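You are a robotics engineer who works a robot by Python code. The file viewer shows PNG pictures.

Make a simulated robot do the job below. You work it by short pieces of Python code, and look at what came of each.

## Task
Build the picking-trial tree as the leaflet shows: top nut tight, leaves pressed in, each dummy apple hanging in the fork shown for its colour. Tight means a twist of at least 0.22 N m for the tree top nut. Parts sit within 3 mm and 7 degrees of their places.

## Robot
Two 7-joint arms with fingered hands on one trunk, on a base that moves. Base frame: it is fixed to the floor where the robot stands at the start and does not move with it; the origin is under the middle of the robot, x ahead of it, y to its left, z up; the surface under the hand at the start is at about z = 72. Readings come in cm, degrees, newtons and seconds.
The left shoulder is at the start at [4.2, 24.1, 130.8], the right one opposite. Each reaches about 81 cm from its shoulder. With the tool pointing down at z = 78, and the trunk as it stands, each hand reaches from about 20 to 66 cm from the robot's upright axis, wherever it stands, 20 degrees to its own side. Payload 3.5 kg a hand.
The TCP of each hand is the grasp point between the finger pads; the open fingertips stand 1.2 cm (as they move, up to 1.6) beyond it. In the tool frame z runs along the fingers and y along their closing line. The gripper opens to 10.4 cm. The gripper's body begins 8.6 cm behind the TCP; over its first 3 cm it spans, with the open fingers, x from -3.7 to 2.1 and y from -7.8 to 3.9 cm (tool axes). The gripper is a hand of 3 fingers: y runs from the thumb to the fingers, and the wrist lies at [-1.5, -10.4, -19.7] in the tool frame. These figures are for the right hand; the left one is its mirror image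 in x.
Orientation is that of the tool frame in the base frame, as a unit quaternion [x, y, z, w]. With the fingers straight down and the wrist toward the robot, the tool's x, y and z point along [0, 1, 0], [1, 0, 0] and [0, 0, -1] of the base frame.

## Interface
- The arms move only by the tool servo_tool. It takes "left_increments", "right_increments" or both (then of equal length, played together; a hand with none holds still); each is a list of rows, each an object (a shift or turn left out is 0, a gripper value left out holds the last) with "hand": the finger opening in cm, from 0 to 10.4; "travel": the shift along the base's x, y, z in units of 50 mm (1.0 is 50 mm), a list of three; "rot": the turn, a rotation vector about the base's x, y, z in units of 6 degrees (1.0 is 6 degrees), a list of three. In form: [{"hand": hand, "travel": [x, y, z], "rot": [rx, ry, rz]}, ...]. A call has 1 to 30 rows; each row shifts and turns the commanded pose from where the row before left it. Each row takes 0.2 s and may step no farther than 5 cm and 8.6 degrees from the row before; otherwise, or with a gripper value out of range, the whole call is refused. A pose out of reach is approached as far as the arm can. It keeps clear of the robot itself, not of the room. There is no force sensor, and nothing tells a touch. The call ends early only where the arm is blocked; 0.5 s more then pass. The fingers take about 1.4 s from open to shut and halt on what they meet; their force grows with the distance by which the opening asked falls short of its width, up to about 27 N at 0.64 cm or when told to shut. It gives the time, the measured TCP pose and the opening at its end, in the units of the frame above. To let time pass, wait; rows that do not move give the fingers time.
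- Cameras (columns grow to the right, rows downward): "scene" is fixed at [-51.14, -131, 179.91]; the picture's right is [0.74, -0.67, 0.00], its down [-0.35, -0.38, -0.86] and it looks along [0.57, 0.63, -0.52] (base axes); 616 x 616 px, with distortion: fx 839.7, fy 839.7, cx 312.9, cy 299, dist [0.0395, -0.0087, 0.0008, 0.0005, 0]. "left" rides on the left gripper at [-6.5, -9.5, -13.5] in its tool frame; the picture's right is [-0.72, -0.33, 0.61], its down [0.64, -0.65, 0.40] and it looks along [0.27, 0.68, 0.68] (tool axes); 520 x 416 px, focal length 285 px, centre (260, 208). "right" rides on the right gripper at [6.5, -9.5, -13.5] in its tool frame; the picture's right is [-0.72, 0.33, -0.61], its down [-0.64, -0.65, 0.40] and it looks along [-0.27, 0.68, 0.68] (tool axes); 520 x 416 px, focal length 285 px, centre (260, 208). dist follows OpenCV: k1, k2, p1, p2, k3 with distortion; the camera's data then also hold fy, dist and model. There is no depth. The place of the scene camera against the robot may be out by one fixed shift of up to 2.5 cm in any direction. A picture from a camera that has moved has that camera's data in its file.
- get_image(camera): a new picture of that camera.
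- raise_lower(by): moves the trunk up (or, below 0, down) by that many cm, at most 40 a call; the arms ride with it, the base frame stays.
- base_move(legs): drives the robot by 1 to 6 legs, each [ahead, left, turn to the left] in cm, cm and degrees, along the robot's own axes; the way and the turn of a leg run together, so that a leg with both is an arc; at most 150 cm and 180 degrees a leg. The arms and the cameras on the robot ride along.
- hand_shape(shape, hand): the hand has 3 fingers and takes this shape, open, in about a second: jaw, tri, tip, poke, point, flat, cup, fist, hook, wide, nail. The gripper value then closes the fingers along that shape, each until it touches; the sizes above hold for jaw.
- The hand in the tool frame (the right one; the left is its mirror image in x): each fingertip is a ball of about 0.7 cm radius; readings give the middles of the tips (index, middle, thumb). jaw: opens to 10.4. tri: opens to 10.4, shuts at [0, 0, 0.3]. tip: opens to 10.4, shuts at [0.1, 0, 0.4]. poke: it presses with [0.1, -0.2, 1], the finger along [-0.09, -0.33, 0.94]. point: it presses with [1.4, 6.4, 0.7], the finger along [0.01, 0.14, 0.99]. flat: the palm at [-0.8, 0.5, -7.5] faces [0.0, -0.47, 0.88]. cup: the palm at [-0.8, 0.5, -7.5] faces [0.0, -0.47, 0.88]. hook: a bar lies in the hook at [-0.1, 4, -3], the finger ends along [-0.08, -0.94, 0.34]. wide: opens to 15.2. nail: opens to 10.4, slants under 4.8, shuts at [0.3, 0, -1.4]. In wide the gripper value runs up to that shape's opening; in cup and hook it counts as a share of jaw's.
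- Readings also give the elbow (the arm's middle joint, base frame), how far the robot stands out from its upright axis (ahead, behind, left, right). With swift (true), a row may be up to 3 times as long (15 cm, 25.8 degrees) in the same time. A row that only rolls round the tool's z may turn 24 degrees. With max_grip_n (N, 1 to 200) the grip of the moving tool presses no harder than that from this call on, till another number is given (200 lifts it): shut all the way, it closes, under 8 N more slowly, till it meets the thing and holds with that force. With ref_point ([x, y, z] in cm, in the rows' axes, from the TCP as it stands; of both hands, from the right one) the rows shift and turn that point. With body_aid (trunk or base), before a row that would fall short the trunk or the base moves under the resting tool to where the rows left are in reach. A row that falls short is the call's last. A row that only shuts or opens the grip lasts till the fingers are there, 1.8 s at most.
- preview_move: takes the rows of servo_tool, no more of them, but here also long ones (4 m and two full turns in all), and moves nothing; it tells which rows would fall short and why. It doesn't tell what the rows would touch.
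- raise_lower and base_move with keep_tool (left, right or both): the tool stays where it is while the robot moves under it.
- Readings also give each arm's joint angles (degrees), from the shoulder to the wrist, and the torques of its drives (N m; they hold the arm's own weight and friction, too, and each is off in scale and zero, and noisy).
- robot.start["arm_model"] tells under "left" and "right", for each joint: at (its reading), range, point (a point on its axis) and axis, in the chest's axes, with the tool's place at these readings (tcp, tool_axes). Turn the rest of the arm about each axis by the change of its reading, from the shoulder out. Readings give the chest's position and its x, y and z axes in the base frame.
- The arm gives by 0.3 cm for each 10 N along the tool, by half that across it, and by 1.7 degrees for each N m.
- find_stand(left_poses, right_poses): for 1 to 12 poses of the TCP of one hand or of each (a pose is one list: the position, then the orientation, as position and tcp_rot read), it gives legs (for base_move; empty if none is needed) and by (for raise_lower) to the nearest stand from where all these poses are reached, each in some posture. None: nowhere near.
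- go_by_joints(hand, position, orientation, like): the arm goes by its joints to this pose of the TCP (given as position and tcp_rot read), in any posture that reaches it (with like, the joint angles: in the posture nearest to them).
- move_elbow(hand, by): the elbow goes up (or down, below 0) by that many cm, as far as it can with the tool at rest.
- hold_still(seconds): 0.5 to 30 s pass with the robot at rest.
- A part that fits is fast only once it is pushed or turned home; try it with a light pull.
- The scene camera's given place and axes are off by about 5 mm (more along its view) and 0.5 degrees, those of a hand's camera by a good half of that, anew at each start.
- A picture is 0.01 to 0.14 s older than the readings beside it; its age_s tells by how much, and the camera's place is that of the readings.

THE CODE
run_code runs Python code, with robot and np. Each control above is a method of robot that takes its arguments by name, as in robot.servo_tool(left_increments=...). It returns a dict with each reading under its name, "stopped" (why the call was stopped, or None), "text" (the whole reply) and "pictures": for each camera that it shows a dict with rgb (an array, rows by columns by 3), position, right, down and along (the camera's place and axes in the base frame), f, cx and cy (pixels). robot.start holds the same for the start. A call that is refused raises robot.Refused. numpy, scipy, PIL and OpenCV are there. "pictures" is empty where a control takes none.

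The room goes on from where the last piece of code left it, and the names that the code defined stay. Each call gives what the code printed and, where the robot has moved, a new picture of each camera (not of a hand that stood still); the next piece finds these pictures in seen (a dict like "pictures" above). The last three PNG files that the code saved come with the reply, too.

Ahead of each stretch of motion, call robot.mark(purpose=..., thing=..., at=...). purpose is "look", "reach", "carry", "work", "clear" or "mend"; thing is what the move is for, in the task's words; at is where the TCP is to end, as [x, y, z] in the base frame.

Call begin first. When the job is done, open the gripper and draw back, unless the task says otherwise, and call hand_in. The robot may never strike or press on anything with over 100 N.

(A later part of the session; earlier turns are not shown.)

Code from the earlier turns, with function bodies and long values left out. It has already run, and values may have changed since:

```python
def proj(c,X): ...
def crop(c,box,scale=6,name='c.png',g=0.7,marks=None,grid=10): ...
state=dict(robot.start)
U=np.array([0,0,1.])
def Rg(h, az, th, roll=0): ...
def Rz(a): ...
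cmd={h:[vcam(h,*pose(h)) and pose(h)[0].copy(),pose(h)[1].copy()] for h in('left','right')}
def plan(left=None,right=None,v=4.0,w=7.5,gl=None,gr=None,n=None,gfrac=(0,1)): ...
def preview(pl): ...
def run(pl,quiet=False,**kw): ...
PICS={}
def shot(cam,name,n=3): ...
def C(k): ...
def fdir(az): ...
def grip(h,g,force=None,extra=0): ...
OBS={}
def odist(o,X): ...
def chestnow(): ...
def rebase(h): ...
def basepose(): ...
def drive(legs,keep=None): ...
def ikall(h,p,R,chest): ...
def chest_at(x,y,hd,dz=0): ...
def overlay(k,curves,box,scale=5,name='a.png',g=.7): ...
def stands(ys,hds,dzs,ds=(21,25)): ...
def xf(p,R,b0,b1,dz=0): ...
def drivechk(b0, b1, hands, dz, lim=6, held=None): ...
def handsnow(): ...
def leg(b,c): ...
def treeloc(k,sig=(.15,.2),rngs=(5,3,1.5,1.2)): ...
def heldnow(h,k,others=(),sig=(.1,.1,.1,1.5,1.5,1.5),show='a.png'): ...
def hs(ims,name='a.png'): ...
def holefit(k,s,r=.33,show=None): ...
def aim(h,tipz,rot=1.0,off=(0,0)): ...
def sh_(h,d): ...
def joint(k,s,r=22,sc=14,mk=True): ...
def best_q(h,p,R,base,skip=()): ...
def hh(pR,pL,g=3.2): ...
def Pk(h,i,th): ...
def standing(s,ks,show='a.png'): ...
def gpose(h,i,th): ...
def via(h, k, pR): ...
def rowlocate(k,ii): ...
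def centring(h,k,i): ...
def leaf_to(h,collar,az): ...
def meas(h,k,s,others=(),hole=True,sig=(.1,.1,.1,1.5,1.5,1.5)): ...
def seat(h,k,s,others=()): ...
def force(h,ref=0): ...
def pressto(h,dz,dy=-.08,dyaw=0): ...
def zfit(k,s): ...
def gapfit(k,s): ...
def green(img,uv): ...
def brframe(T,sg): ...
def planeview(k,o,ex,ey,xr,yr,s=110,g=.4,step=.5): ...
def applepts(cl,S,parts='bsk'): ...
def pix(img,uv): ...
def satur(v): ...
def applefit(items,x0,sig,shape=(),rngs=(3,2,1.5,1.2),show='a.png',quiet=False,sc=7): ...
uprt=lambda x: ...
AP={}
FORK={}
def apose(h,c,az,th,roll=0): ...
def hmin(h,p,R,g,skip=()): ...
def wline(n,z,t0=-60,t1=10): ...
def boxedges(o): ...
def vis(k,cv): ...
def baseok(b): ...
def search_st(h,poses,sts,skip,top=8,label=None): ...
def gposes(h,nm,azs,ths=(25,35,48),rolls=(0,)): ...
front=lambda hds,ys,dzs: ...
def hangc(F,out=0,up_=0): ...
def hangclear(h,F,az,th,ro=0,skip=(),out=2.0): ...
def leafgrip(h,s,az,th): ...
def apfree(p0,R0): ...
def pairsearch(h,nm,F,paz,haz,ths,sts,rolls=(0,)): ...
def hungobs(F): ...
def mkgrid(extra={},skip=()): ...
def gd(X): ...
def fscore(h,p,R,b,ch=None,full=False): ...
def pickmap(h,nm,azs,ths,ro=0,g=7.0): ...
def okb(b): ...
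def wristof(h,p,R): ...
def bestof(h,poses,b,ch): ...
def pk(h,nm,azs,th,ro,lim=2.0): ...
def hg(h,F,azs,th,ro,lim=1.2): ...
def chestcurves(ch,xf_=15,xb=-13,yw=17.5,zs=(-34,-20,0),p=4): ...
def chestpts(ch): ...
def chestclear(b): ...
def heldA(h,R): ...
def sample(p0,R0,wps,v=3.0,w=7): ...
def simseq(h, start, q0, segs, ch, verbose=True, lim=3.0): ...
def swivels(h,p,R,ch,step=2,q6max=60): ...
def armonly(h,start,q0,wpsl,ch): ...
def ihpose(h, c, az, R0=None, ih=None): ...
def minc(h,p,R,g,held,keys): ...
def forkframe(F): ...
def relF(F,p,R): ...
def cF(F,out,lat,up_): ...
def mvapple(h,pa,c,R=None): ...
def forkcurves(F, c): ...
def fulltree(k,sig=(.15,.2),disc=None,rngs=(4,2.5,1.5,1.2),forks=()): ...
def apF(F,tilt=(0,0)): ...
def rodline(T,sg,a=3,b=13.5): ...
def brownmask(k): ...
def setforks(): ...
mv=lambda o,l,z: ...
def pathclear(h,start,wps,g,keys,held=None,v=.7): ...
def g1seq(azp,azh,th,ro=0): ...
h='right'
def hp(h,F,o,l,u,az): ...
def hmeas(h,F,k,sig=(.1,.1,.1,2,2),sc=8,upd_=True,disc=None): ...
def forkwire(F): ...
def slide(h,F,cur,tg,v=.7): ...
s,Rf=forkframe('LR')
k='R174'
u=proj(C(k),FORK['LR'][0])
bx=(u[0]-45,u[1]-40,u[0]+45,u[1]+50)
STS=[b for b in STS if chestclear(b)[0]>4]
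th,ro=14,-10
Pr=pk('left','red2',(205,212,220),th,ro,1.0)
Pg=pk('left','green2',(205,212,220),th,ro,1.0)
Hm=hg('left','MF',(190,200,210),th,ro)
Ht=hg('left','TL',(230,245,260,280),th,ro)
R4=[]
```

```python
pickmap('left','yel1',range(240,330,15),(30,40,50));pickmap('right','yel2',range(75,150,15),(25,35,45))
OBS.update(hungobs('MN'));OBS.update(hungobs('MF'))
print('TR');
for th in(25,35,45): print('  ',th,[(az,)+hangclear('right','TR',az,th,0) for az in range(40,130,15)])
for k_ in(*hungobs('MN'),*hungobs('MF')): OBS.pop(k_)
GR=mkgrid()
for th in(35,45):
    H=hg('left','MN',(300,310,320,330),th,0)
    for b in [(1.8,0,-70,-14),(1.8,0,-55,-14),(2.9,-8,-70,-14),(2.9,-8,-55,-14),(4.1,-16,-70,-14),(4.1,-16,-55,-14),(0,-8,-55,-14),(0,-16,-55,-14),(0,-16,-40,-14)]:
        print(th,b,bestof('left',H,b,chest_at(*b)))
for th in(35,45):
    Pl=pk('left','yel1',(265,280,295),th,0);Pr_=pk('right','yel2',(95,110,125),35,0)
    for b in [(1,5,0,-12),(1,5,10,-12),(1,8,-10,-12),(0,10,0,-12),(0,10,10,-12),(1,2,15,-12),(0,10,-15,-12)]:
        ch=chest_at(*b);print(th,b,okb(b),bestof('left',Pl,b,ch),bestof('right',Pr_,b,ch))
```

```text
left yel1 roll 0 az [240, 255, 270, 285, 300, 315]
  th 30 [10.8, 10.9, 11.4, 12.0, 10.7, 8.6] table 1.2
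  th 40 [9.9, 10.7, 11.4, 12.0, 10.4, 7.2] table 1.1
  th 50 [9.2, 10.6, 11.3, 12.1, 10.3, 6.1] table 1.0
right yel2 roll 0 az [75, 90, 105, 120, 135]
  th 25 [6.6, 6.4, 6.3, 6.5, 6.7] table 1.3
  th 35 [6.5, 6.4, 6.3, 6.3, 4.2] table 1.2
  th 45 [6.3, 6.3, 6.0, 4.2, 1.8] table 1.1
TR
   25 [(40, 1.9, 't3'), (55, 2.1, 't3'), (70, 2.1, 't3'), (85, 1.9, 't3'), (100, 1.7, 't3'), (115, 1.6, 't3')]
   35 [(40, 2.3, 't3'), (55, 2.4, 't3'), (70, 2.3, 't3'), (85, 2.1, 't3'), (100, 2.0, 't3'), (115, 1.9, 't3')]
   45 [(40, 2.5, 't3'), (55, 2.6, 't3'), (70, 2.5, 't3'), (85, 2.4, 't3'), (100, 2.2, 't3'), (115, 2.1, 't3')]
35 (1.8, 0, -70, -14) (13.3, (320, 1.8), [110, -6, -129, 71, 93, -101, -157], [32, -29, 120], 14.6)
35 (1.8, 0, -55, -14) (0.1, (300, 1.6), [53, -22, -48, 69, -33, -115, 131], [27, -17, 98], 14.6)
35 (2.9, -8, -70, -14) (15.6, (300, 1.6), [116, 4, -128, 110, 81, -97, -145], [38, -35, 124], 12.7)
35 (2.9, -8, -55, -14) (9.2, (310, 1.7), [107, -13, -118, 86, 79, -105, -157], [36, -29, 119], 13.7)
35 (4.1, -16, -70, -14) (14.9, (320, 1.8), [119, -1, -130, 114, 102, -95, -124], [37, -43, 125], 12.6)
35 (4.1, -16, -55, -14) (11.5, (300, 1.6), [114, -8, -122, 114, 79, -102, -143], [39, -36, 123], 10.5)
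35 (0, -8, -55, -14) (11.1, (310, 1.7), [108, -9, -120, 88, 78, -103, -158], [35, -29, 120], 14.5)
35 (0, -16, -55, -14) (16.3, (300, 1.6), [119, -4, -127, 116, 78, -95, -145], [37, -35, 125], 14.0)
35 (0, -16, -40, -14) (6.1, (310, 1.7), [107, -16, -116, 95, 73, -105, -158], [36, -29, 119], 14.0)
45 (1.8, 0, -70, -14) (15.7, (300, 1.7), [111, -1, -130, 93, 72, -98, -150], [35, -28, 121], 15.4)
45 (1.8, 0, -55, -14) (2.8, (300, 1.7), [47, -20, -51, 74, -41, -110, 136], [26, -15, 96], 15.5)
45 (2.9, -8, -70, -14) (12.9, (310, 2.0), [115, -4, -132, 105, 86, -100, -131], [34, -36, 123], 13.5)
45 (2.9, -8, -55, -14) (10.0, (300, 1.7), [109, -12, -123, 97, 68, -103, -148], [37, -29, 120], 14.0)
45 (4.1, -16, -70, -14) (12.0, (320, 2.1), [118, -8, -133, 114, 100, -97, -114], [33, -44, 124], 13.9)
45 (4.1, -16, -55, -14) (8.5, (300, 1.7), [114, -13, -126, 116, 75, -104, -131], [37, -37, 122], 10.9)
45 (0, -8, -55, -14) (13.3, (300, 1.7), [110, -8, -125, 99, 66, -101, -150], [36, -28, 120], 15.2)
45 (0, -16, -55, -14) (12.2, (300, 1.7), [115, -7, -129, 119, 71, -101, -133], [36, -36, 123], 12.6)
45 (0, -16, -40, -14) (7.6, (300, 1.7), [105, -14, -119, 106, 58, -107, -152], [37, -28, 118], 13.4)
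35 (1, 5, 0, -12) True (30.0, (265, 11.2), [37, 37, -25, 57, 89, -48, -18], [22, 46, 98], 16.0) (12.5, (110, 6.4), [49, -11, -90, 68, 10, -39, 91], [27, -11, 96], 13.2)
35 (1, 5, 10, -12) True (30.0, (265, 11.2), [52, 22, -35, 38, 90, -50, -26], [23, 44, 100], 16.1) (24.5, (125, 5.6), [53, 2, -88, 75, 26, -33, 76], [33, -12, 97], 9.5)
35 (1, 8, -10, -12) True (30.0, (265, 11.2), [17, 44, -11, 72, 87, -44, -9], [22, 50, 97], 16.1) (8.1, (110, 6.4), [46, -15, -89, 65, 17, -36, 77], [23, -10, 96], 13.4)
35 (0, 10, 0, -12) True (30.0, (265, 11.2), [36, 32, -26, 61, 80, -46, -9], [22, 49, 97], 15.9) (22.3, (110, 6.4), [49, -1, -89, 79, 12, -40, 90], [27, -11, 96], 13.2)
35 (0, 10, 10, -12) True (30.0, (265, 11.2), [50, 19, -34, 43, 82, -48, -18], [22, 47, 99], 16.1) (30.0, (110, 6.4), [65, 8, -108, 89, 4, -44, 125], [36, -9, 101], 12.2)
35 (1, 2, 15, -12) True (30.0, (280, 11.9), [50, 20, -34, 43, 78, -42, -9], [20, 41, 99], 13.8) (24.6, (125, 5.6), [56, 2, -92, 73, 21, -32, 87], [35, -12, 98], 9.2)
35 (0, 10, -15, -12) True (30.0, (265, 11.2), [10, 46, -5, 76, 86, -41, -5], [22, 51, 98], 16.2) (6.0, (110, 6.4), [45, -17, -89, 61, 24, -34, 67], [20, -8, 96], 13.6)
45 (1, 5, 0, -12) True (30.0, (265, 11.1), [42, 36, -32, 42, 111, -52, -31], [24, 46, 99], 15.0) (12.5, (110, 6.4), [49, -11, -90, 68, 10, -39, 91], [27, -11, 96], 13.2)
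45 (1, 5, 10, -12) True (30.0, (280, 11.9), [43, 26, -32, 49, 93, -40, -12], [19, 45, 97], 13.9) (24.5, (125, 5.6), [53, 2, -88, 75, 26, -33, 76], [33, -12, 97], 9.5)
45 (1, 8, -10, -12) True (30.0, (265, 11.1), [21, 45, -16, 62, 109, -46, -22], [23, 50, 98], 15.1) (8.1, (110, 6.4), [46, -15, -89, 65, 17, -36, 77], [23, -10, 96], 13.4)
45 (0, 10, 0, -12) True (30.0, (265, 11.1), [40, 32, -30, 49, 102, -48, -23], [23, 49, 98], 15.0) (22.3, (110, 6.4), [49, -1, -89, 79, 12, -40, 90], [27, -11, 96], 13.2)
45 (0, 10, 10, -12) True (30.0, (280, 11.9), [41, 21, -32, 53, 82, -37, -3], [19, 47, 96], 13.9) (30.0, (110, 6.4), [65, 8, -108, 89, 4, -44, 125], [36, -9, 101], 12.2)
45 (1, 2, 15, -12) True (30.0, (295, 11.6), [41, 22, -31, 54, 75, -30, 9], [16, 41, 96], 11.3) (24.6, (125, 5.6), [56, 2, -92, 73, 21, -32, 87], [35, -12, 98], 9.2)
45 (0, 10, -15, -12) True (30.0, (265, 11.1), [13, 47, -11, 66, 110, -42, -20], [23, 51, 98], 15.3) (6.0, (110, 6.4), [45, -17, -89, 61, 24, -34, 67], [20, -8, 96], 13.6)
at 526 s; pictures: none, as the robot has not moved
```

```python
def fscore(h,p,R,b,ch=None,full=False):
    o=ikall(h,p,R,ch or chest_at(*b))
    if o is None: return (-99,None,None,None) if full else -99
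    q,mg,E,S,W=o;t=np.linspace(0,1,6)[None,:,None];X=np.concatenate([S+t[:,2:]*(E[:,None]-S),E[:,None]+t*(W-E[:,None])],1);r=np.r_[[5.5]*3,6.2,6.2,[4.6]*5]
    ch=ch or chest_at(*b);Xl=(X[:,2:].reshape(-1,3)-ch[0])@ch[1];db=(odist(('box',np.array([0,0,-14.]),np.eye(3),np.array([8,10.5,14.])),Xl).reshape(len(E),-1)-7-r[2:]).min(1)
    d=(gd(X)-r)[:,:-1].min(1)
    s=np.minimum(np.minimum(mg,30),np.minimum(d,db+1)*5)-0.3*np.maximum(E[:,2]-S[2],0);s[(q[:,5]>Q6MAX)|(q[:,2]>60)|(q[:,0]>Q1MAX)]-=60;i=s.argmax()
    return (round(float(s[i]),1),q[i].round().astype(int).tolist(),E[i].round().astype(int).tolist(),round(float(d[i]),1)) if full else s[i]
Q6MAX=0;Q1MAX=70
res=[]
for th in(30,40):
    H=hg('left','MN',(305,315,325),th,0)
    for x in(-12,-6,0):
      for y in(-62,-52,-42,-32):
        for hd in(-20,-5,10,25):
          for dz in(-12,-4):
            b=(x,y,hd,dz);r=bestof('left',H,b,chest_at(*b));res.append((r[0],b,th,r[1:]))
res.sort(key=lambda r:-r[0])
for r in res[:25]: print(*r)
print()
for r in [r for r in res if r[1][1]>-45][:12]: print(*r)
```

```text
30.0 (-12, -62, 25, -4) 30 ((305, 1.6), [35, 11, -59, 102, 2, -71, 85], [-4, -28, 101], 18.0)
30.0 (-12, -52, 10, -4) 30 ((305, 1.6), [35, 12, -66, 108, -7, -85, 104], [4, -21, 101], 17.2)
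30.0 (-12, -62, 25, -4) 40 ((305, 1.9), [28, 13, -54, 104, 2, -60, 86], [-7, -28, 100], 19.3)
30.0 (-12, -52, 10, -4) 40 ((305, 1.9), [32, 17, -66, 110, -11, -74, 112], [2, -19, 101], 18.5)
29.6 (-12, -52, 25, -4) 40 ((305, 1.9), [53, 7, -89, 97, 0, -67, 124], [3, -18, 106], 19.0)
29.5 (-12, -62, 25, -12) 30 ((305, 1.6), [56, 16, -70, 115, 14, -85, 100], [3, -22, 99], 17.1)
29.3 (-6, -62, 25, -4) 30 ((315, 1.6), [40, 18, -76, 115, -3, -85, 111], [2, -24, 103], 17.1)
29.3 (-12, -52, 25, -12) 40 ((305, 1.9), [69, 6, -91, 110, 11, -80, 129], [8, -16, 104], 18.1)
28.8 (-12, -62, 10, -4) 30 ((315, 1.6), [22, 17, -47, 115, -12, -84, 95], [-2, -29, 99], 17.2)
28.7 (-12, -62, 10, -4) 40 ((325, 2.0), [22, 20, -54, 115, -20, -82, 116], [-3, -28, 99], 17.9)
27.7 (-6, -62, 25, -4) 40 ((305, 1.9), [25, 22, -60, 116, -2, -63, 94], [-5, -25, 100], 19.2)
26.9 (-12, -62, 25, -12) 40 ((305, 1.9), [31, 9, -48, 117, 4, -77, 79], [-4, -29, 92], 18.2)
26.8 (-12, -42, -5, -4) 40 ((305, 1.9), [36, 15, -73, 109, -16, -88, 127], [12, -15, 101], 17.4)
26.0 (-12, -42, 10, -4) 40 ((305, 1.9), [52, 3, -91, 97, -5, -81, 135], [11, -15, 106], 17.9)
24.7 (-12, -52, 25, -4) 30 ((305, 1.6), [58, 2, -92, 94, 9, -76, 119], [5, -20, 109], 17.9)
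24.3 (-12, -52, -5, -4) 40 ((315, 1.9), [23, 24, -60, 120, -22, -90, 124], [6, -19, 100], 17.3)
24.0 (-12, -52, 25, -12) 30 ((305, 1.6), [67, 1, -86, 106, 16, -89, 117], [9, -18, 103], 16.8)
23.7 (-12, -52, -5, -4) 30 ((305, 1.6), [18, 19, -48, 120, -16, -89, 99], [4, -21, 99], 16.8)
23.3 (-6, -52, 10, -4) 30 ((305, 1.6), [69, 16, -108, 118, 10, -92, 147], [20, -17, 113], 16.5)
23.2 (-6, -52, 25, -4) 30 ((305, 1.6), [44, 6, -85, 108, -2, -84, 111], [6, -19, 103], 17.2)
21.8 (-6, -52, 25, -4) 40 ((305, 1.9), [46, 12, -89, 110, -7, -74, 123], [5, -17, 104], 18.5)
21.6 (-12, -42, -20, -4) 40 ((305, 1.9), [22, 25, -60, 120, -24, -93, 127], [14, -15, 100], 17.0)
21.3 (-12, -42, 10, -4) 30 ((305, 1.6), [54, -2, -89, 93, 3, -88, 127], [12, -17, 107], 16.9)
21.0 (-12, -42, 10, -12) 40 ((305, 1.9), [44, -1, -73, 109, -11, -94, 114], [10, -17, 95], 17.0)
21.0 (-12, -32, -5, -4) 40 ((305, 1.9), [52, -2, -90, 89, -5, -91, 144], [17, -14, 106], 17.1)

26.8 (-12, -42, -5, -4) 40 ((305, 1.9), [36, 15, -73, 109, -16, -88, 127], [12, -15, 101], 17.4)
26.0 (-12, -42, 10, -4) 40 ((305, 1.9), [52, 3, -91, 97, -5, -81, 135], [11, -15, 106], 17.9)
21.6 (-12, -42, -20, -4) 40 ((305, 1.9), [22, 25, -60, 120, -24, -93, 127], [14, -15, 100], 17.0)
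21.3 (-12, -42, 10, -4) 30 ((305, 1.6), [54, -2, -89, 93, 3, -88, 127], [12, -17, 107], 16.9)
21.0 (-12, -42, 10, -12) 40 ((305, 1.9), [44, -1, -73, 109, -11, -94, 114], [10, -17, 95], 17.0)
21.0 (-12, -32, -5, -4) 40 ((305, 1.9), [52, -2, -90, 89, -5, -91, 144], [17, -14, 106], 17.1)
20.1 (-12, -42, -5, -4) 30 ((305, 1.6), [32, 7, -64, 106, -16, -95, 112], [10, -18, 100], 16.3)
19.9 (-12, -32, -20, -4) 40 ((305, 1.9), [31, 7, -65, 102, -25, -95, 129], [15, -15, 100], 16.8)
17.1 (-12, -42, -20, -4) 30 ((305, 1.6), [16, 13, -48, 118, -26, -98, 107], [10, -19, 98], 16.0)
17.0 (-12, -32, -5, -4) 30 ((305, 1.6), [58, -6, -91, 85, 8, -95, 139], [19, -17, 109], 16.2)
15.8 (-12, -42, -5, -12) 40 ((305, 1.9), [31, 7, -60, 122, -22, -99, 107], [10, -19, 91], 16.5)
15.8 (-6, -32, -5, -4) 40 ((305, 1.9), [45, -3, -91, 97, -12, -99, 143], [20, -15, 104], 16.4)
at 526 s; pictures: none, as the robot has not moved
```

```python
b0=basepose();ch=chestnow();DZ=-12
def relp(b,rel_): return np.r_[b[:2],0]+Rz(b[2])@np.array(rel_,float)
p0,R0=cmd['right']
wr=[(p0-fdir(108)*3.5+U*.5,R0),(p0-fdir(108)*7+U*2,R0),(relp(b0,(20,-33,86)),Rg('right',b0[2]+85,42))]
qr,pr_,_=simseq('right',cmd['right'],state['right_joint angles'],[('out',wr,7.4,None,())],ch)
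for rel_,az,th in(((42,30,95),-85,40),((44,26,95),-80,40),((46,28,94),-80,40)):
    wl_=[(relp(b0,rel_),Rg('left',b0[2]+az,th))]
    ql,pl_,_=simseq('left',cmd['left'],state['left_joint angles'],[('out',wl_,7.4,None,())],ch)
    H0={'left':(*pl_,ql,7.4),'right':(*pr_,qr,7.4)};M=(-5,-50,2);S2=(1,6,10)
    drivechk(b0,M,H0,DZ,lim=10);H1={h:(*xf(p,R,b0,M),q,g) for h,(p,R,q,g) in H0.items()};drivechk(M,S2,H1,DZ,lim=10)
    H2={h:(*xf(p,R,b0,S2),q,g) for h,(p,R,q,g) in H0.items()};print({h:v[0].round(1) for h,v in H2.items()})
    c2=chest_at(*S2,DZ)
    pp,Rp=apose('left',AP['yel1'],280,40);simseq('left',H2['left'][:2],ql,[('hover',[(pp-Rp[:,2]*6.5,Rp)],8,None,()),('pick',[(pp,Rp)],8,None,('yel1','yel1_s'))],c2,lim=6)
pp,Rp=apose('right',AP['yel2'],120,35);simseq('right',H2['right'][:2],qr,[('hover',[(np.array([33,10,84.]),Rg('right',112,36)),(pp-Rp[:,2]*6.5,Rp)],8,None,()),('pick',[(pp,Rp)],8,None,('yel2','yel2_s'))],c2,lim=6);
```

```text
out [-66, 30, 44, 131, 109, -43, -22] mg 0 err 1.0 E [18, -101, 110] body 13.4 {'LR_a': (1.2, 'hand')}
   out [-19, 65, 21, 126, 80, -45, 39] mg 8 err 0.0 E [-19, -13, 107] body 9.7 {}
drive {('right', 't1'): (5.0, 'hand', 0), ('right', 'LR_a'): (5.3, 'hand', 0), ('right', 'LR_k'): (5.7, 'hand', 0), ('base', 'dcab'): (60.8, 13), ('base', 'carton'): (21.3, 13), ('axis', 'table'): (25.1, 0)}
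drive {('base', 'dcab'): (9.2, 13), ('base', 'carton'): (21.3, 0), ('axis', 'table'): (22.9, 13), ('left', 'leaflet'): (9.0, 'hand', 7), ('left', 'strut'): (9.3, 'hand', 6), ('left', 'dcab'): (8.4, 'upper', 8), ('right', 't2'): (4.0, 'hand', 9)}
{'left': array([37.2, 42.8, 95. ]), 'right': array([ 26.4, -23. ,  86. ])}
   hover [41, 32, -28, 64, 79, -45, 4] mg 22 err 0.0 E [17, 49, 98] body 18.2 {'yel1_s': (4.0, 'hand'), 'yel1': (4.1, 'hand')}
   pick [41, 25, -30, 56, 78, -40, -1] mg 48 err 0.0 E [19, 45, 96] body 15.5 {'table': (2.6, 'hand')}
   out [-1, 53, 9, 131, 60, -59, 53] mg 7 err 0.0 E [-14, -14, 100] body 9.4 {}
drive {('right', 't1'): (5.0, 'hand', 0), ('right', 'LR_a'): (5.3, 'hand', 0), ('right', 'LR_k'): (5.7, 'hand', 0), ('base', 'dcab'): (60.8, 13), ('base', 'carton'): (21.3, 13), ('axis', 'table'): (25.1, 0)}
drive {('base', 'dcab'): (9.2, 13), ('base', 'carton'): (21.3, 0), ('axis', 'table'): (22.9, 13), ('left', 'leaflet'): (7.0, 'hand', 8), ('left', 'strut'): (7.7, 'hand', 6), ('right', 't2'): (4.0, 'hand', 9)}
{'left': array([39.8, 39.2, 95. ]), 'right': array([ 26.4, -23. ,  86. ])}
   hover [39, 29, -21, 64, 74, -49, 3] mg 19 err 0.0 E [17, 47, 97] body 17.1 {'yel1_s': (3.8, 'hand'), 'yel1': (4.1, 'hand')}
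   pick [39, 22, -23, 56, 73, -43, -3] mg 45 err 0.0 E [19, 44, 96] body 14.5 {'table': (2.6, 'hand')}
   out [1, 55, 6, 124, 64, -55, 48] mg 9 err 0.0 E [-14, -13, 101] body 9.8 {}
drive {('right', 't1'): (5.0, 'hand', 0), ('right', 'LR_a'): (5.3, 'hand', 0), ('right', 'LR_k'): (5.7, 'hand', 0), ('base', 'dcab'): (60.8, 13), ('base', 'carton'): (21.3, 13), ('axis', 'table'): (25.1, 0), ('left', 'leaflet'): (9.0, 'hand', 13), ('left', 'strut'): (8.7, 'hand', 13)}
drive {('left', 'leaflet'): (5.1, 'hand', 7), ('left', 'strut'): (5.6, 'hand', 6), ('base', 'dcab'): (9.2, 13), ('base', 'carton'): (21.3, 0), ('axis', 'table'): (22.9, 13), ('right', 't2'): (4.0, 'hand', 9)}
{'left': array([41.4, 41.6, 94. ]), 'right': array([ 26.4, -23. ,  86. ])}
   hover [39, 29, -22, 64, 74, -49, 3] mg 25 err 0.0 E [17, 47, 97] body 17.2 {'yel1_s': (4.1, 'hand'), 'yel1': (4.1, 'hand')}
   pick [39, 22, -24, 56, 73, -43, -2] mg 45 err 0.0 E [19, 44, 96] body 14.5 {'table': (2.6, 'hand')}
   hover [18, -11, -36, 92, 15, -61, 26] mg 0 err 2.9 E [18, -8, 90] body -5.1 {'leaflet': (4.2, 'hand'), 'yel2': (4.2, 'hand'), 'yel2_s': (4.1, 'hand')}
   pick [17, -14, -38, 79, 12, -49, 25] mg 9 err 0.0 E [17, -6, 91] body -6.9 {'leaflet': (5.8, 'hand'), 'table': (2.7, 'hand')}
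at 526 s; pictures: none, as the robot has not moved
```

```python
for rel_,az,th in(((26,-32,86),85,42),((28,-30,88),80,40),((27,-30,90),90,35)):
  wr=[(p0-fdir(108)*3.5+U*.5,R0),(p0-fdir(108)*7+U*2,R0),(relp(b0,rel_),Rg('right',b0[2]+az,th))]
  qr,pr_,_=simseq('right',cmd['right'],state['right_joint angles'],[('out',wr,7.4,None,())],ch)
  for S2 in((1,6,10),(0,9,14),(1,6,18)):
    st=xf(*pr_,b0,S2);c2=chest_at(*S2,DZ)
    for azp,thp in((120,35),(135,30),(145,25)):
        pp,Rp=apose('right',AP['yel2'],azp,thp);q,_,inf=simseq('right',st,qr,[('hover',[(np.array([37,5,88.]),Rg('right',azp-3,thp)),(pp-Rp[:,2]*7,Rp)],8,None,()),('pick',[(pp,Rp)],8,None,('yel2','yel2_s'))],c2,verbose=False,lim=5)
        print('    ',S2,azp,thp,inf[0][3],inf[0][-2],inf[0][-1],*inf[1][1:])
```

```text
out [-63, 44, 38, 130, 102, -33, -7] mg 3 err 0.0 E [25, -102, 110] body 13.4 {'LR_a': (1.2, 'hand')}
     (1, 6, 10) 120 35 1 2.0 {'leaflet': (2.9, 'hand'), 'strut': (4.7, 'hand'), 'yel2': (4.6, 'hand'), 'yel2_s': (4.5, 'hand')} [26, -6, -53, 79, 16, -45, 44] mg 17 err 0.0 E [22, -9, 91] body -1.1 {'table': (2.7, 'hand')}
     (1, 6, 10) 135 30 3 5.1 {'leaflet': (3.8, 'hand'), 'yel2_s': (4.2, 'hand'), 'yel2': (4.6, 'hand')} [36, -5, -58, 73, 33, -47, 27] mg 18 err 0.0 E [26, -9, 93] body 2.2 {'table': (2.7, 'hand')}
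     (1, 6, 10) 145 25 4 6.0 {'leaflet': (4.8, 'hand'), 'yel2_s': (3.7, 'hand'), 'yel2': (4.6, 'hand')} [41, -6, -61, 69, 40, -49, 16] mg 17 err 0.0 E [28, -8, 94] body 3.3 {'table': (2.8, 'hand')}
     (0, 9, 14) 120 35 2 5.3 {'leaflet': (2.9, 'hand'), 'strut': (4.7, 'hand'), 'yel2': (4.6, 'hand'), 'yel2_s': (4.5, 'hand')} [24, 3, -50, 88, 17, -47, 45] mg 26 err 0.0 E [22, -10, 90] body 1.9 {'table': (2.7, 'hand')}
     (0, 9, 14) 135 30 3 8.1 {'leaflet': (3.8, 'hand'), 'yel2_s': (4.2, 'hand'), 'yel2': (4.6, 'hand')} [33, 5, -55, 83, 34, -49, 29] mg 28 err 0.0 E [27, -9, 92] body 5.0 {'table': (2.7, 'hand')}
     (0, 9, 14) 145 25 4 8.5 {'leaflet': (4.7, 'hand'), 'yel2_s': (3.7, 'hand'), 'yel2': (4.6, 'hand')} [38, 4, -58, 79, 40, -51, 18] mg 27 err 0.0 E [29, -8, 93] body 5.8 {'table': (2.8, 'hand')}
     (1, 6, 18) 120 35 0 3.5 {'leaflet': (3.3, 'hand'), 'yel2': (4.6, 'hand'), 'yel2_s': (4.5, 'hand')} [22, 0, -47, 87, 12, -47, 47] mg 23 err 0.0 E [23, -10, 90] body 0.3 {'table': (2.7, 'hand')}
     (1, 6, 18) 135 30 2 6.6 {'leaflet': (4.2, 'hand'), 'yel2_s': (4.2, 'hand'), 'yel2': (4.6, 'hand')} [32, 3, -54, 83, 29, -49, 33] mg 26 err 0.0 E [28, -10, 92] body 4.0 {'table': (2.7, 'hand')}
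     (1, 6, 18) 145 25 3 7.0 {'yel2_s': (3.6, 'hand'), 'yel2': (4.6, 'hand')} [37, 3, -57, 79, 36, -51, 22] mg 26 err 0.0 E [30, -9, 93] body 5.3 {'table': (2.8, 'hand')}
   out [-66, 48, 39, 139, 78, -25, 23] mg 0 err 0.1 E [27, -103, 111] body 13.7 {'LR_a': (1.3, 'hand'), 't1': (2.5, 'hand')}
     (1, 6, 10) 120 35 0 1.9 {'leaflet': (3.0, 'hand'), 'strut': (4.8, 'hand'), 'yel2': (4.6, 'hand'), 'yel2_s': (4.5, 'hand')} [26, -6, -53, 79, 15, -45, 43] mg 17 err 0.0 E [22, -9, 91] body -1.2 {'table': (2.7, 'hand')}
     (1, 6, 10) 135 30 1 5.0 {'leaflet': (3.9, 'hand'), 'yel2_s': (4.2, 'hand'), 'yel2': (4.6, 'hand')} [36, -5, -58, 73, 33, -47, 27] mg 18 err 0.0 E [26, -9, 93] body 2.1 {'table': (2.7, 'hand')}
     (1, 6, 10) 145 25 2 6.0 {'leaflet': (4.8, 'hand'), 'yel2_s': (3.6, 'hand'), 'yel2': (4.6, 'hand')} [41, -6, -61, 69, 40, -49, 16] mg 17 err 0.0 E [28, -8, 94] body 3.3 {'table': (2.8, 'hand')}
     (0, 9, 14) 120 35 1 5.1 {'leaflet': (3.0, 'hand'), 'strut': (4.8, 'hand'), 'yel2': (4.6, 'hand'), 'yel2_s': (4.5, 'hand')} [23, 3, -49, 88, 17, -47, 44] mg 26 err 0.0 E [22, -9, 90] body 1.7 {'table': (2.7, 'hand')}
     (0, 9, 14) 135 30 3 8.0 {'leaflet': (3.9, 'hand'), 'yel2_s': (4.2, 'hand'), 'yel2': (4.6, 'hand')} [33, 5, -55, 83, 34, -49, 29] mg 28 err 0.0 E [27, -9, 92] body 4.9 {'table': (2.7, 'hand')}
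     (0, 9, 14) 145 25 4 8.7 {'leaflet': (4.7, 'hand'), 'yel2_s': (3.5, 'hand'), 'yel2': (4.6, 'hand')} [38, 4, -58, 79, 41, -51, 18] mg 27 err 0.0 E [29, -8, 93] body 5.9 {'table': (2.8, 'hand')}
     (1, 6, 18) 120 35 0 3.5 {'leaflet': (3.5, 'hand'), 'yel2': (4.6, 'hand'), 'yel2_s': (4.5, 'hand')} [22, 0, -47, 87, 12, -47, 47] mg 23 err 0.0 E [23, -10, 90] body 0.2 {'table': (2.7, 'hand')}
     (1, 6, 18) 135 30 1 6.6 {'leaflet': (4.5, 'hand'), 'yel2_s': (4.1, 'hand'), 'yel2': (4.6, 'hand')} [32, 3, -53, 83, 29, -49, 33] mg 26 err 0.0 E [28, -10, 92] body 3.9 {'table': (2.7, 'hand')}
     (1, 6, 18) 145 25 2 7.0 {'yel2_s': (3.4, 'hand'), 'yel2': (4.6, 'hand')} [37, 3, -57, 79, 36, -51, 22] mg 26 err 0.0 E [30, -9, 93] body 5.3 {'table': (2.8, 'hand')}
   out [-66, 49, 47, 141, 86, -36, 12] mg 0 err 0.6 E [27, -103, 112] body 13.6 {'LR_a': (1.3, 'hand')}
     (1, 6, 10) 120 35 0 3.0 {'leaflet': (2.7, 'hand'), 'strut': (4.6, 'hand'), 'yel2': (4.6, 'hand'), 'yel2_s': (4.5, 'hand')} [28, -4, -55, 79, 16, -45, 46] mg 19 err 0.0 E [23, -10, 91] body -0.3 {'table': (2.7, 'hand')}
     (1, 6, 10) 135 30 0 5.9 {'leaflet': (3.6, 'hand'), 'yel2_s': (4.2, 'hand'), 'yel2': (4.6, 'hand')} [37, -4, -61, 73, 34, -46, 29] mg 19 err 0.0 E [27, -9, 93] body 2.9 {'table': (2.7, 'hand')}
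     (1, 6, 10) 145 25 0 6.2 {'leaflet': (4.5, 'hand'), 'yel2_s': (3.6, 'hand'), 'yel2': (4.6, 'hand')} [41, -5, -61, 69, 41, -49, 16] mg 18 err 0.0 E [28, -8, 94] body 3.5 {'table': (2.8, 'hand')}
     (0, 9, 14) 120 35 0 6.1 {'leaflet': (2.6, 'hand'), 'strut': (4.5, 'hand'), 'yel2': (4.6, 'hand'), 'yel2_s': (4.5, 'hand')} [25, 4, -52, 88, 17, -46, 47] mg 27 err 0.0 E [23, -10, 90] body 2.6 {'table': (2.7, 'hand')}
     (0, 9, 14) 135 30 1 8.4 {'leaflet': (3.5, 'hand'), 'yel2_s': (4.2, 'hand'), 'yel2': (4.6, 'hand')} [34, 5, -57, 83, 34, -48, 30] mg 28 err 0.0 E [27, -9, 92] body 5.3 {'table': (2.7, 'hand')}
     (0, 9, 14) 145 25 0 8.7 {'leaflet': (4.4, 'hand'), 'yel2_s': (3.6, 'hand'), 'yel2': (4.6, 'hand')} [-66, 147, 48, 107, 1, -26, 132] mg 0 err 35.5 E [42, -21, 124] body 16.1 {'table': (2.8, 'hand')}
     (1, 6, 18) 120 35 0 4.4 {'leaflet': (3.0, 'hand'), 'strut': (4.9, 'hand'), 'yel2': (4.6, 'hand'), 'yel2_s': (4.5, 'hand')} [23, 1, -49, 87, 12, -47, 49] mg 24 err 0.0 E [24, -10, 90] body 1.0 {'table': (2.7, 'hand')}
     (1, 6, 18) 135 30 0 6.6 {'leaflet': (3.9, 'hand'), 'yel2_s': (4.1, 'hand'), 'yel2': (4.6, 'hand')} [33, 4, -56, 83, 29, -48, 35] mg 27 err 0.0 E [29, -10, 92] body 4.7 {'table': (2.7, 'hand')}
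     (1, 6, 18) 145 25 0 6.9 {'leaflet': (4.8, 'hand'), 'yel2_s': (3.4, 'hand'), 'yel2': (4.6, 'hand')} [38, 4, -58, 79, 37, -50, 24] mg 27 err 0.0 E [31, -9, 93] body 5.8 {'table': (2.8, 'hand')}
at 526 s; pictures: none, as the robot has not moved
```

```python
S2=(0.3,8,14);c2=chest_at(*S2,DZ);pp,Rp=apose('right',AP['yel2'],130,32)
for rel_,az,th in(((24,-36,82),70,40),((26,-34,81),70,35),((24,-38,80),80,40),((27,-36,82),60,45),((28,-32,80),75,40)):
    wr=[(p0-fdir(108)*3.5+U*.3,R0),(p0-fdir(108)*7+U*.5,R0),(relp(b0,rel_),Rg('right',b0[2]+az,th))];print(rel_,az,th)
    qr,pr_,_=simseq('right',cmd['right'],state['right_joint angles'],[('out',wr,7.4,None,())],ch)
    st=xf(*pr_,b0,S2)
    simseq('right',st,qr,[('hover',[(np.array([35,0,85.]),Rg('right',110,35)),(pp-Rp[:,2]*7,Rp)],8,None,()),('pick',[(pp,Rp)],8,None,('yel2','yel2_s'))],c2,lim=5)
    M=(-8,-48,2);H0={'right':(*pr_,qr,7.4)};drivechk(b0,M,H0,DZ,lim=10);H1={h:(*xf(p,R,b0,M),q,g) for h,(p,R,q,g) in H0.items()};drivechk(M,S2,H1,DZ,lim=10)
```

```text
(24, -36, 82) 70 40
   out [-65, 35, 34, 127, 98, -23, -7] mg 1 err 0.0 E [20, -101, 109] body 13.3 {'LR_a': (1.1, 'hand')}
   hover [28, 2, -41, 95, 29, -62, 28] mg 0 err 0.1 E [25, -10, 91] body 3.1 {'leaflet': (2.8, 'hand'), 'yel2_s': (4.3, 'hand'), 'yel2': (4.6, 'hand')}
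   pick [25, -2, -45, 83, 26, -51, 25] mg 21 err 0.0 E [23, -8, 90] body 0.3 {'table': (2.7, 'hand')}
drive {('right', 't1'): (8.8, 'hand', 0), ('right', 'LR_a'): (6.8, 'hand', 0), ('right', 'LR_k'): (9.1, 'hand', 0), ('base', 'dcab'): (58.4, 13), ('base', 'carton'): (18.7, 13), ('axis', 'table'): (25.1, 0)}
drive {('base', 'dcab'): (7.1, 13), ('base', 'carton'): (18.7, 0), ('axis', 'table'): (23.4, 13), ('right', 'table'): (8.3, 'hand', 13), ('right', 'disc'): (8.7, 'hand', 8), ('right', 't2'): (3.1, 'hand', 9), ('right', 't2s1'): (8.7, 'hand', 9), ('right', 'lfMn'): (9.4, 'hand', 9), ('right', 'LL_a'): (9.0, 'hand', 11), ('right', 'leaflet'): (9.8, 'hand', 13)}
(26, -34, 81) 70 35
   out [-60, 38, 29, 131, 64, -23, 23] mg 3 err 0.0 E [22, -101, 108] body 13.7 {'LR_a': (1.3, 'hand')}
   hover [28, 2, -41, 95, 29, -62, 28] mg 1 err 0.0 E [25, -10, 91] body 3.0 {'leaflet': (3.2, 'hand'), 'yel2_s': (4.3, 'hand'), 'yel2': (4.6, 'hand')}
   pick [25, -2, -45, 83, 26, -51, 25] mg 21 err 0.0 E [23, -8, 90] body 0.2 {'table': (2.7, 'hand')}
drive {('right', 'table'): (9.8, 'hand', 0), ('right', 't1'): (6.8, 'hand', 0), ('right', 'LR_a'): (4.1, 'hand', 0), ('right', 'LR_k'): (6.5, 'hand', 0), ('base', 'dcab'): (58.4, 13), ('base', 'carton'): (18.7, 13), ('axis', 'table'): (25.1, 0)}
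drive {('base', 'dcab'): (7.1, 13), ('base', 'carton'): (18.7, 0), ('axis', 'table'): (23.4, 13), ('right', 'table'): (7.3, 'hand', 7), ('right', 'LR_a'): (9.8, 'hand', 5), ('right', 'disc'): (7.4, 'hand', 8), ('right', 't2'): (3.3, 'hand', 9), ('right', 'trunk'): (9.5, 'hand', 8), ('right', 't2s1'): (8.0, 'hand', 9), ('right', 'lfMn'): (8.9, 'hand', 9), ('right', 't1'): (9.7, 'hand', 11), ('right', 't1s0'): (10.0, 'hand', 9), ('right', 'LL_a'): (7.7, 'hand', 11), ('right', 'LL_k'): (9.8, 'hand', 11), ('right', 'leaflet'): (7.9, 'hand', 13), ('right', 'leaffoot'): (9.0, 'hand', 13)}
(24, -38, 80) 80 40
   out [-56, 36, 35, 115, 109, -38, -24] mg 9 err 0.0 E [22, -101, 106] body 13.5 {'LR_a': (1.2, 'hand')}
   hover [28, 3, -42, 95, 30, -62, 29] mg 2 err 0.0 E [25, -10, 91] body 3.4 {'leaflet': (3.0, 'hand'), 'yel2_s': (4.3, 'hand'), 'yel2': (4.6, 'hand')}
   pick [25, -2, -46, 83, 26, -51, 26] mg 21 err 0.0 E [23, -8, 90] body 0.6 {'table': (2.7, 'hand')}
drive {('right', 'LR_a'): (8.8, 'hand', 1), ('base', 'dcab'): (58.4, 13), ('base', 'carton'): (18.7, 13), ('axis', 'table'): (25.1, 0)}
drive {('base', 'dcab'): (7.1, 13), ('base', 'carton'): (18.7, 0), ('axis', 'table'): (23.4, 13), ('right', 'table'): (6.3, 'hand', 13), ('right', 'LR_a'): (9.6, 'hand', 6), ('right', 'disc'): (6.8, 'hand', 8), ('right', 't2'): (3.9, 'hand', 10), ('right', 'trunk'): (9.2, 'hand', 9), ('right', 't2s1'): (8.2, 'hand', 10), ('right', 'lfMn'): (9.4, 'hand', 10), ('right', 'LL_a'): (7.5, 'hand', 12), ('right', 't1'): (9.7, 'hand', 12), ('right', 'leaflet'): (8.3, 'hand', 13), ('right', 'leaffoot'): (9.0, 'hand', 13), ('right', 'LL_k'): (9.6, 'hand', 12)}
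(27, -36, 82) 60 45
   out [-64, 40, 28, 127, 84, -9, 16] mg 2 err 0.0 E [22, -102, 109] body 13.8 {'LR_a': (1.3, 'hand')}
   hover [28, 2, -41, 95, 29, -62, 27] mg 2 err 0.0 E [25, -10, 91] body 3.0 {'leaflet': (3.5, 'hand'), 'yel2_s': (4.2, 'hand'), 'yel2': (4.6, 'hand')}
   pick [25, -2, -45, 83, 25, -51, 25] mg 21 err 0.0 E [23, -8, 90] body 0.2 {'table': (2.7, 'hand')}
drive {('right', 't1'): (6.8, 'hand', 0), ('right', 'LR_a'): (4.7, 'hand', 0), ('right', 'LR_k'): (6.9, 'hand', 0), ('base', 'dcab'): (58.4, 13), ('base', 'carton'): (18.7, 13), ('axis', 'table'): (25.1, 0)}
drive {('base', 'dcab'): (7.1, 13), ('base', 'carton'): (18.7, 0), ('axis', 'table'): (23.4, 13), ('right', 'table'): (8.2, 'hand', 6), ('right', 'LR_a'): (8.8, 'hand', 5), ('right', 'disc'): (7.4, 'hand', 8), ('right', 't1'): (8.3, 'hand', 11), ('right', 'trunk'): (8.0, 'hand', 8), ('right', 't1s1'): (9.9, 'hand', 7), ('right', 't2'): (2.9, 'hand', 9), ('right', 'pole'): (9.0, 'hand', 8), ('right', 't2s1'): (7.5, 'hand', 9), ('right', 'lfMn'): (8.6, 'hand', 9), ('right', 't1s0'): (8.7, 'hand', 10), ('right', 'lfLp'): (9.2, 'hand', 10), ('right', 'LL_a'): (6.6, 'hand', 11), ('right', 'LL_k'): (8.4, 'hand', 11), ('right', 'leaflet'): (7.4, 'hand', 13), ('right', 'leaffoot'): (9.1, 'hand', 13)}
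(28, -32, 80) 75 40
   out [-56, 45, 22, 126, 79, -18, 12] mg 8 err 0.0 E [26, -102, 107] body 13.4 {'LR_a': (1.2, 'hand')}
   hover [28, 2, -41, 95, 29, -62, 28] mg 3 err 0.0 E [25, -10, 91] body 3.0 {'leaflet': (3.7, 'hand'), 'yel2_s': (4.3, 'hand'), 'yel2': (4.6, 'hand')}
   pick [25, -2, -45, 83, 26, -51, 25] mg 21 err 0.0 E [23, -8, 90] body 0.3 {'table': (2.7, 'hand')}
drive {('right', 'table'): (7.1, 'hand', 0), ('right', 't1'): (5.5, 'hand', 0), ('right', 'LR_a'): (1.8, 'hand', 0), ('right', 'LR_k'): (4.7, 'hand', 0), ('base', 'dcab'): (58.4, 13), ('base', 'carton'): (18.7, 13), ('axis', 'table'): (25.1, 0)}
drive {('base', 'dcab'): (7.1, 13), ('base', 'carton'): (18.7, 0), ('axis', 'table'): (23.4, 13), ('right', 'table'): (6.3, 'hand', 13), ('right', 'LR_a'): (8.5, 'hand', 5), ('right', 'disc'): (5.8, 'hand', 7), ('right', 'trunk'): (8.1, 'hand', 8), ('right', 't1'): (8.5, 'hand', 10), ('right', 't2'): (3.6, 'hand', 8), ('right', 'pole'): (9.1, 'hand', 8), ('right', 't2s1'): (7.5, 'hand', 8), ('right', 'lfMn'): (8.8, 'hand', 8), ('right', 't1s0'): (8.8, 'hand', 9), ('right', 'lfLp'): (9.5, 'hand', 9), ('right', 'LL_a'): (6.4, 'hand', 10), ('right', 'LL_k'): (8.6, 'hand', 10), ('right', 'leaflet'): (5.8, 'hand', 13), ('right', 'leaffoot'): (7.1, 'hand', 13)}
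at 526 s; pictures: none, as the robot has not moved
```

```python
wr=[(p0-fdir(108)*3.5+U*.3,R0),(p0-fdir(108)*7+U*.3,R0),(relp(b0,(23,-40,80)),Rg('right',b0[2]+80,40))]
wl_=[(relp(b0,(46,27,93)),Rg('left',b0[2]-80,40))]
qr,pr_,_=simseq('right',cmd['right'],state['right_joint angles'],[('out',wr,7.4,None,())],ch)
ql,pl_,_=simseq('left',cmd['left'],state['left_joint angles'],[('out',wl_,7.4,None,())],ch)
H0={'left':(*pl_,ql,7.4),'right':(*pr_,qr,7.4)};route=[tuple(b0),(-8,-46,2),(-6,-12,6),S2]
def routechk(route,H0,dz,lim=8,held=None):
    for a,b in zip(route[:-1],route[1:]): drivechk(a,b,{h:(*xf(p,R,route[0],a),q,g) for h,(p,R,q,g) in H0.items()},dz,lim=lim,held=held)
routechk(route,H0,DZ)
pl=plan(left=wl_,right=wr,v=2.6,gl=8,gr=8,gfrac=(.5,1));preview(pl)
run(pl)
shot('right','R175');k='R175';treeloc(k)
x=applefit([(k,apF('LR'),'bsk')],[-0.1,.05,0,0,0],[.2,.2,.03,2,2],show='a.png')
```

```text
out [-56, 35, 38, 112, 112, -42, -28] mg 9 err 0.0 E [22, -101, 106] body 13.8 {'LR_a': (1.3, 'hand')}
   out [2, 52, 5, 124, 61, -56, 48] mg 9 err 0.0 E [-13, -14, 100] body 9.7 {}
drive {('base', 'dcab'): (56.4, 13), ('base', 'carton'): (18.9, 13), ('axis', 'table'): (25.1, 0)}
drive {('base', 'dcab'): (23.3, 13), ('base', 'carton'): (18.9, 0), ('axis', 'table'): (32.4, 13), ('left', 'dcab'): (7.9, 'upper', 13)}
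drive {('left', 'dcab'): (7.9, 'upper', 0), ('base', 'dcab'): (7.1, 13), ('base', 'carton'): (25.8, 0), ('axis', 'table'): (23.4, 13), ('right', 'table'): (6.3, 'hand', 13), ('right', 't2'): (5.7, 'hand', 6)}
every row is in reach
left fingertips at the last pose, as now bent (base frame): [[33.7, -7.0, 93.0], [32.9, -6.0, 91.9], [27.3, -12.7, 92.7]]
right fingertips at the last pose, as now bent (base frame): [[53.5, -75.0, 80.0], [54.0, -76.1, 78.9], [45.7, -79.2, 79.7]]
left read [30.3  -9.49 92.93] read-cmd [ 0.14 -0.06 -0.07] rot err [-0.04  0.28 -0.08] gap 8.0 q [2.6, 51.4, 4.1, 124.2, 60.8, -56.7, 48.2] elbow [-13.02, -14.19, 100.12]
right read [ 49.88 -77.56  79.95] read-cmd [ 0.01 -0.09 -0.05] rot err [ 0.55 -0.35  0.3 ] gap 8.02 q [-52.8, 32.5, 39.0, 110.8, 110.0, -46.5, -27.7] elbow [20.86, -99.62, 105.05]
locate R175 [ 0.01 -0.02  0.02 -0.02 -0.17 -0.01] [19, 0, 0, 11] med 0.22
apple [-0.095, -0.066, 0.005, 0.231, -0.516] sd [0.131, 0.016, 0.029, 1.523, 0.402] {} [('R175', 22, 0.19)]
at 529 s; pictures: scene, right, left, a.png
```

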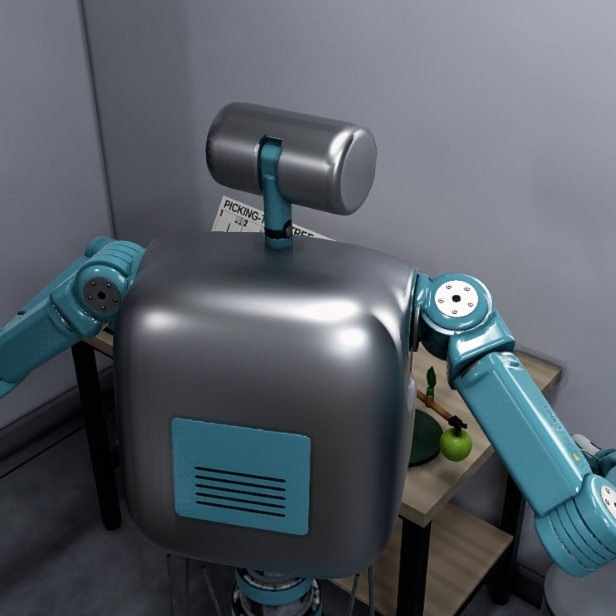

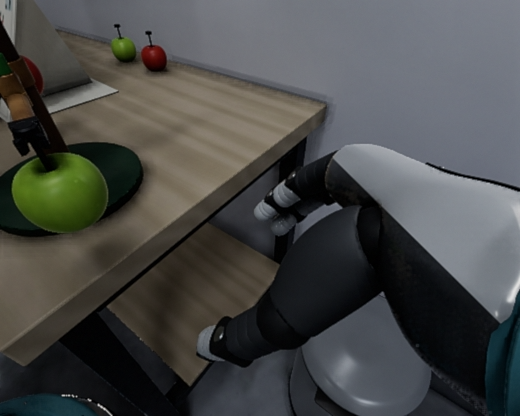

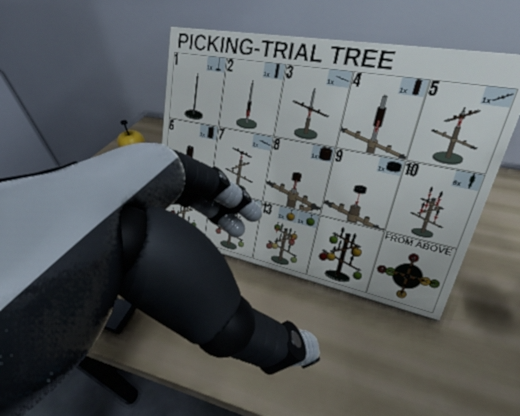

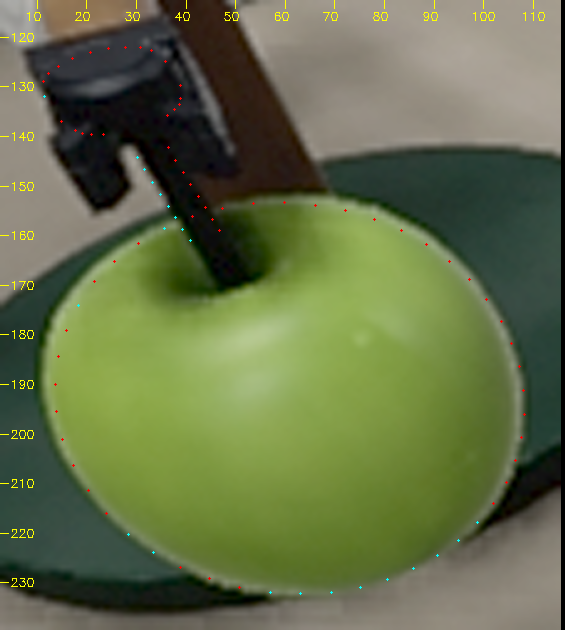

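```python
route=[tuple(basepose()),(-8,-46,2),(-5.5,-12,6),S2];routechk(route,handsnow(),DZ)
robot.mark(purpose='reach',thing='the two yellow dummy apples',at=[58.1,36.0,74.8])
drive([leg(a,b) for a,b in zip(route[:-1],route[1:])])
for h in('left','right'): rebase(h)
shot('left','L176');shot('right','R176');shot('scene','S176')
```

```text
drive {('base', 'dcab'): (56.4, 13), ('base', 'carton'): (18.9, 13), ('axis', 'table'): (25.1, 0)}
drive {('base', 'dcab'): (23.4, 13), ('base', 'carton'): (18.9, 0), ('axis', 'table'): (31.9, 13), ('left', 'strut'): (7.9, 'hand', 9), ('left', 'leaflet'): (7.9, 'hand', 11)}
drive {('base', 'dcab'): (7.1, 13), ('base', 'carton'): (26.3, 0), ('axis', 'table'): (23.4, 13), ('right', 'table'): (6.3, 'hand', 13), ('right', 't2'): (5.6, 'hand', 6), ('right', 'LL_a'): (8.0, 'hand', 12)}
base [  8.05 -57.97  35.1 ] -> [ 0.17  8.57 14.2 ] stopped None chest [4.67, 9.75, 119.06] t 534.4
left read [37.76 45.77 92.98] read-cmd [-0.38 -0.26 -0.02] rot err [0.2  0.19 0.08] gap 8.0 q [2.5, 51.4, 4.1, 124.2, 60.6, -56.7, 48.2] elbow [-4.14, 56.89, 99.97]
right read [ 32.14 -25.01  79.95] read-cmd [-0.14 -0.44 -0.05] rot err [-0.02 -0.2   0.38] gap 8.02 q [-53.0, 32.7, 38.9, 111.1, 109.4, -46.1, -27.1] elbow [-2.79, -35.49, 104.81]
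at 534 s; pictures: scene, right, left
```

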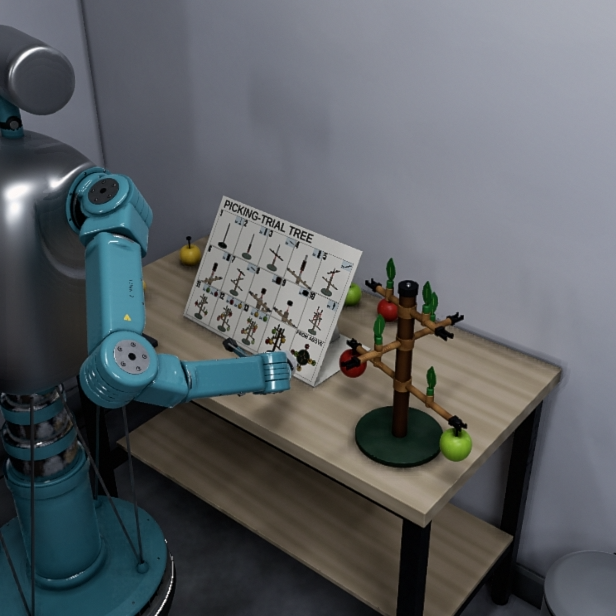

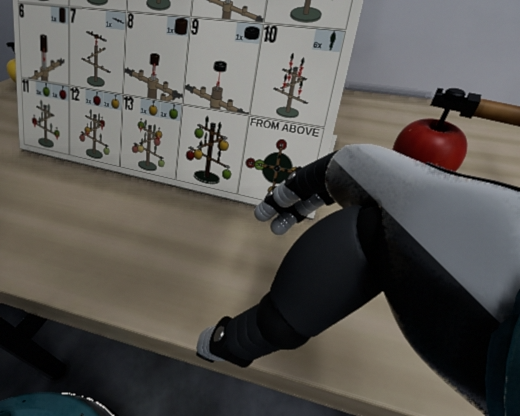

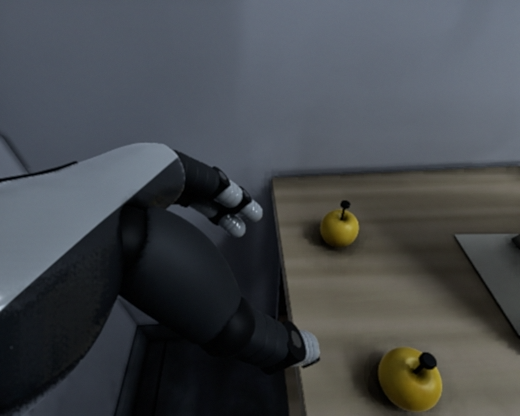

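```python
crop(PICS['R176'],(10,75,325,215),6,'a.png',g=.7,grid=0)
for nm in('yel1','yel2'): x=applefit([('L176',uprt,'bsk')],AP[nm],[.3,.3,.03],show=None)
ch=chestnow()
ppl,Rpl=apose('left',AP['yel1'],285,40);wl_=[(ppl-Rpl[:,2]*6.5,Rpl)]
simseq('left',cmd['left'],state['left_joint angles'],[('hover',wl_,8,None,()),('pick',[(ppl,Rpl)],8,None,('yel1','yel1_s'))],ch,lim=6)
for azp,thp in((132,32),(142,30)):
    ppr,Rpr=apose('right',AP['yel2'],azp,thp);wr=[(np.array([35,-8,83.]),Rg('right',103,38)),(np.array([35.5,12,83.]),Rg('right',120,34)),(ppr-Rpr[:,2]*7,Rpr)]
    simseq('right',cmd['right'],state['right_joint angles'],[('hover',wr,8,None,()),('pick',[(ppr,Rpr)],8,None,('yel2','yel2_s'))],ch,lim=6)
    pl=plan(left=wl_,right=wr);print(len(pl['left']['rows']),min(hh((a,b),(c,d),8) for a,b,c,d in zip(pl['right']['P'],pl['right']['R'],pl['left']['P'],pl['left']['R'])),hh((ppr,Rpr),(ppl,Rpl),8))
```

```text
apple [58.273, 35.852, 74.565] sd [0.039, 0.015, 0.029] {} [('L176', 64, 0.14)]
apple [38.007, 31.127, 74.608] sd [0.014, 0.019, 0.029] {} [('L176', 50, 0.33)]
   hover [43, 22, -26, 63, 63, -45, 12] mg 24 err 0.0 E [16, 48, 97] body 14.7 {'yel1_s': (4.4, 'hand'), 'yel1': (4.1, 'hand')}
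   pick [43, 14, -28, 51, 64, -38, 5] mg 37 err 0.0 E [18, 44, 96] body 12.2 {'table': (2.6, 'hand')}
   hover [28, 2, -39, 93, 32, -63, 23] mg 8 err 0.0 E [24, -9, 91] body 3.2 {'leaflet': (3.9, 'hand'), 'yel2': (4.6, 'hand'), 'yel2_s': (3.7, 'hand')}
   pick [25, -2, -42, 82, 29, -52, 20] mg 21 err 0.0 E [22, -7, 91] body 0.5 {'leaflet': (5.1, 'hand'), 'table': (2.7, 'hand')}
16 8.8 7.7
   hover [34, 2, -41, 86, 42, -64, 13] mg 8 err 0.0 E [27, -8, 93] body 4.9 {'leaflet': (4.0, 'hand'), 'yel2': (4.3, 'hand'), 'yel2_s': (3.2, 'hand')}
   pick [31, -1, -44, 77, 39, -54, 9] mg 22 err 0.0 E [25, -7, 92] body 2.2 {'leaflet': (4.3, 'hand'), 'table': (2.7, 'hand')}
16 7.9 6.8
at 534 s; pictures: a.png
```

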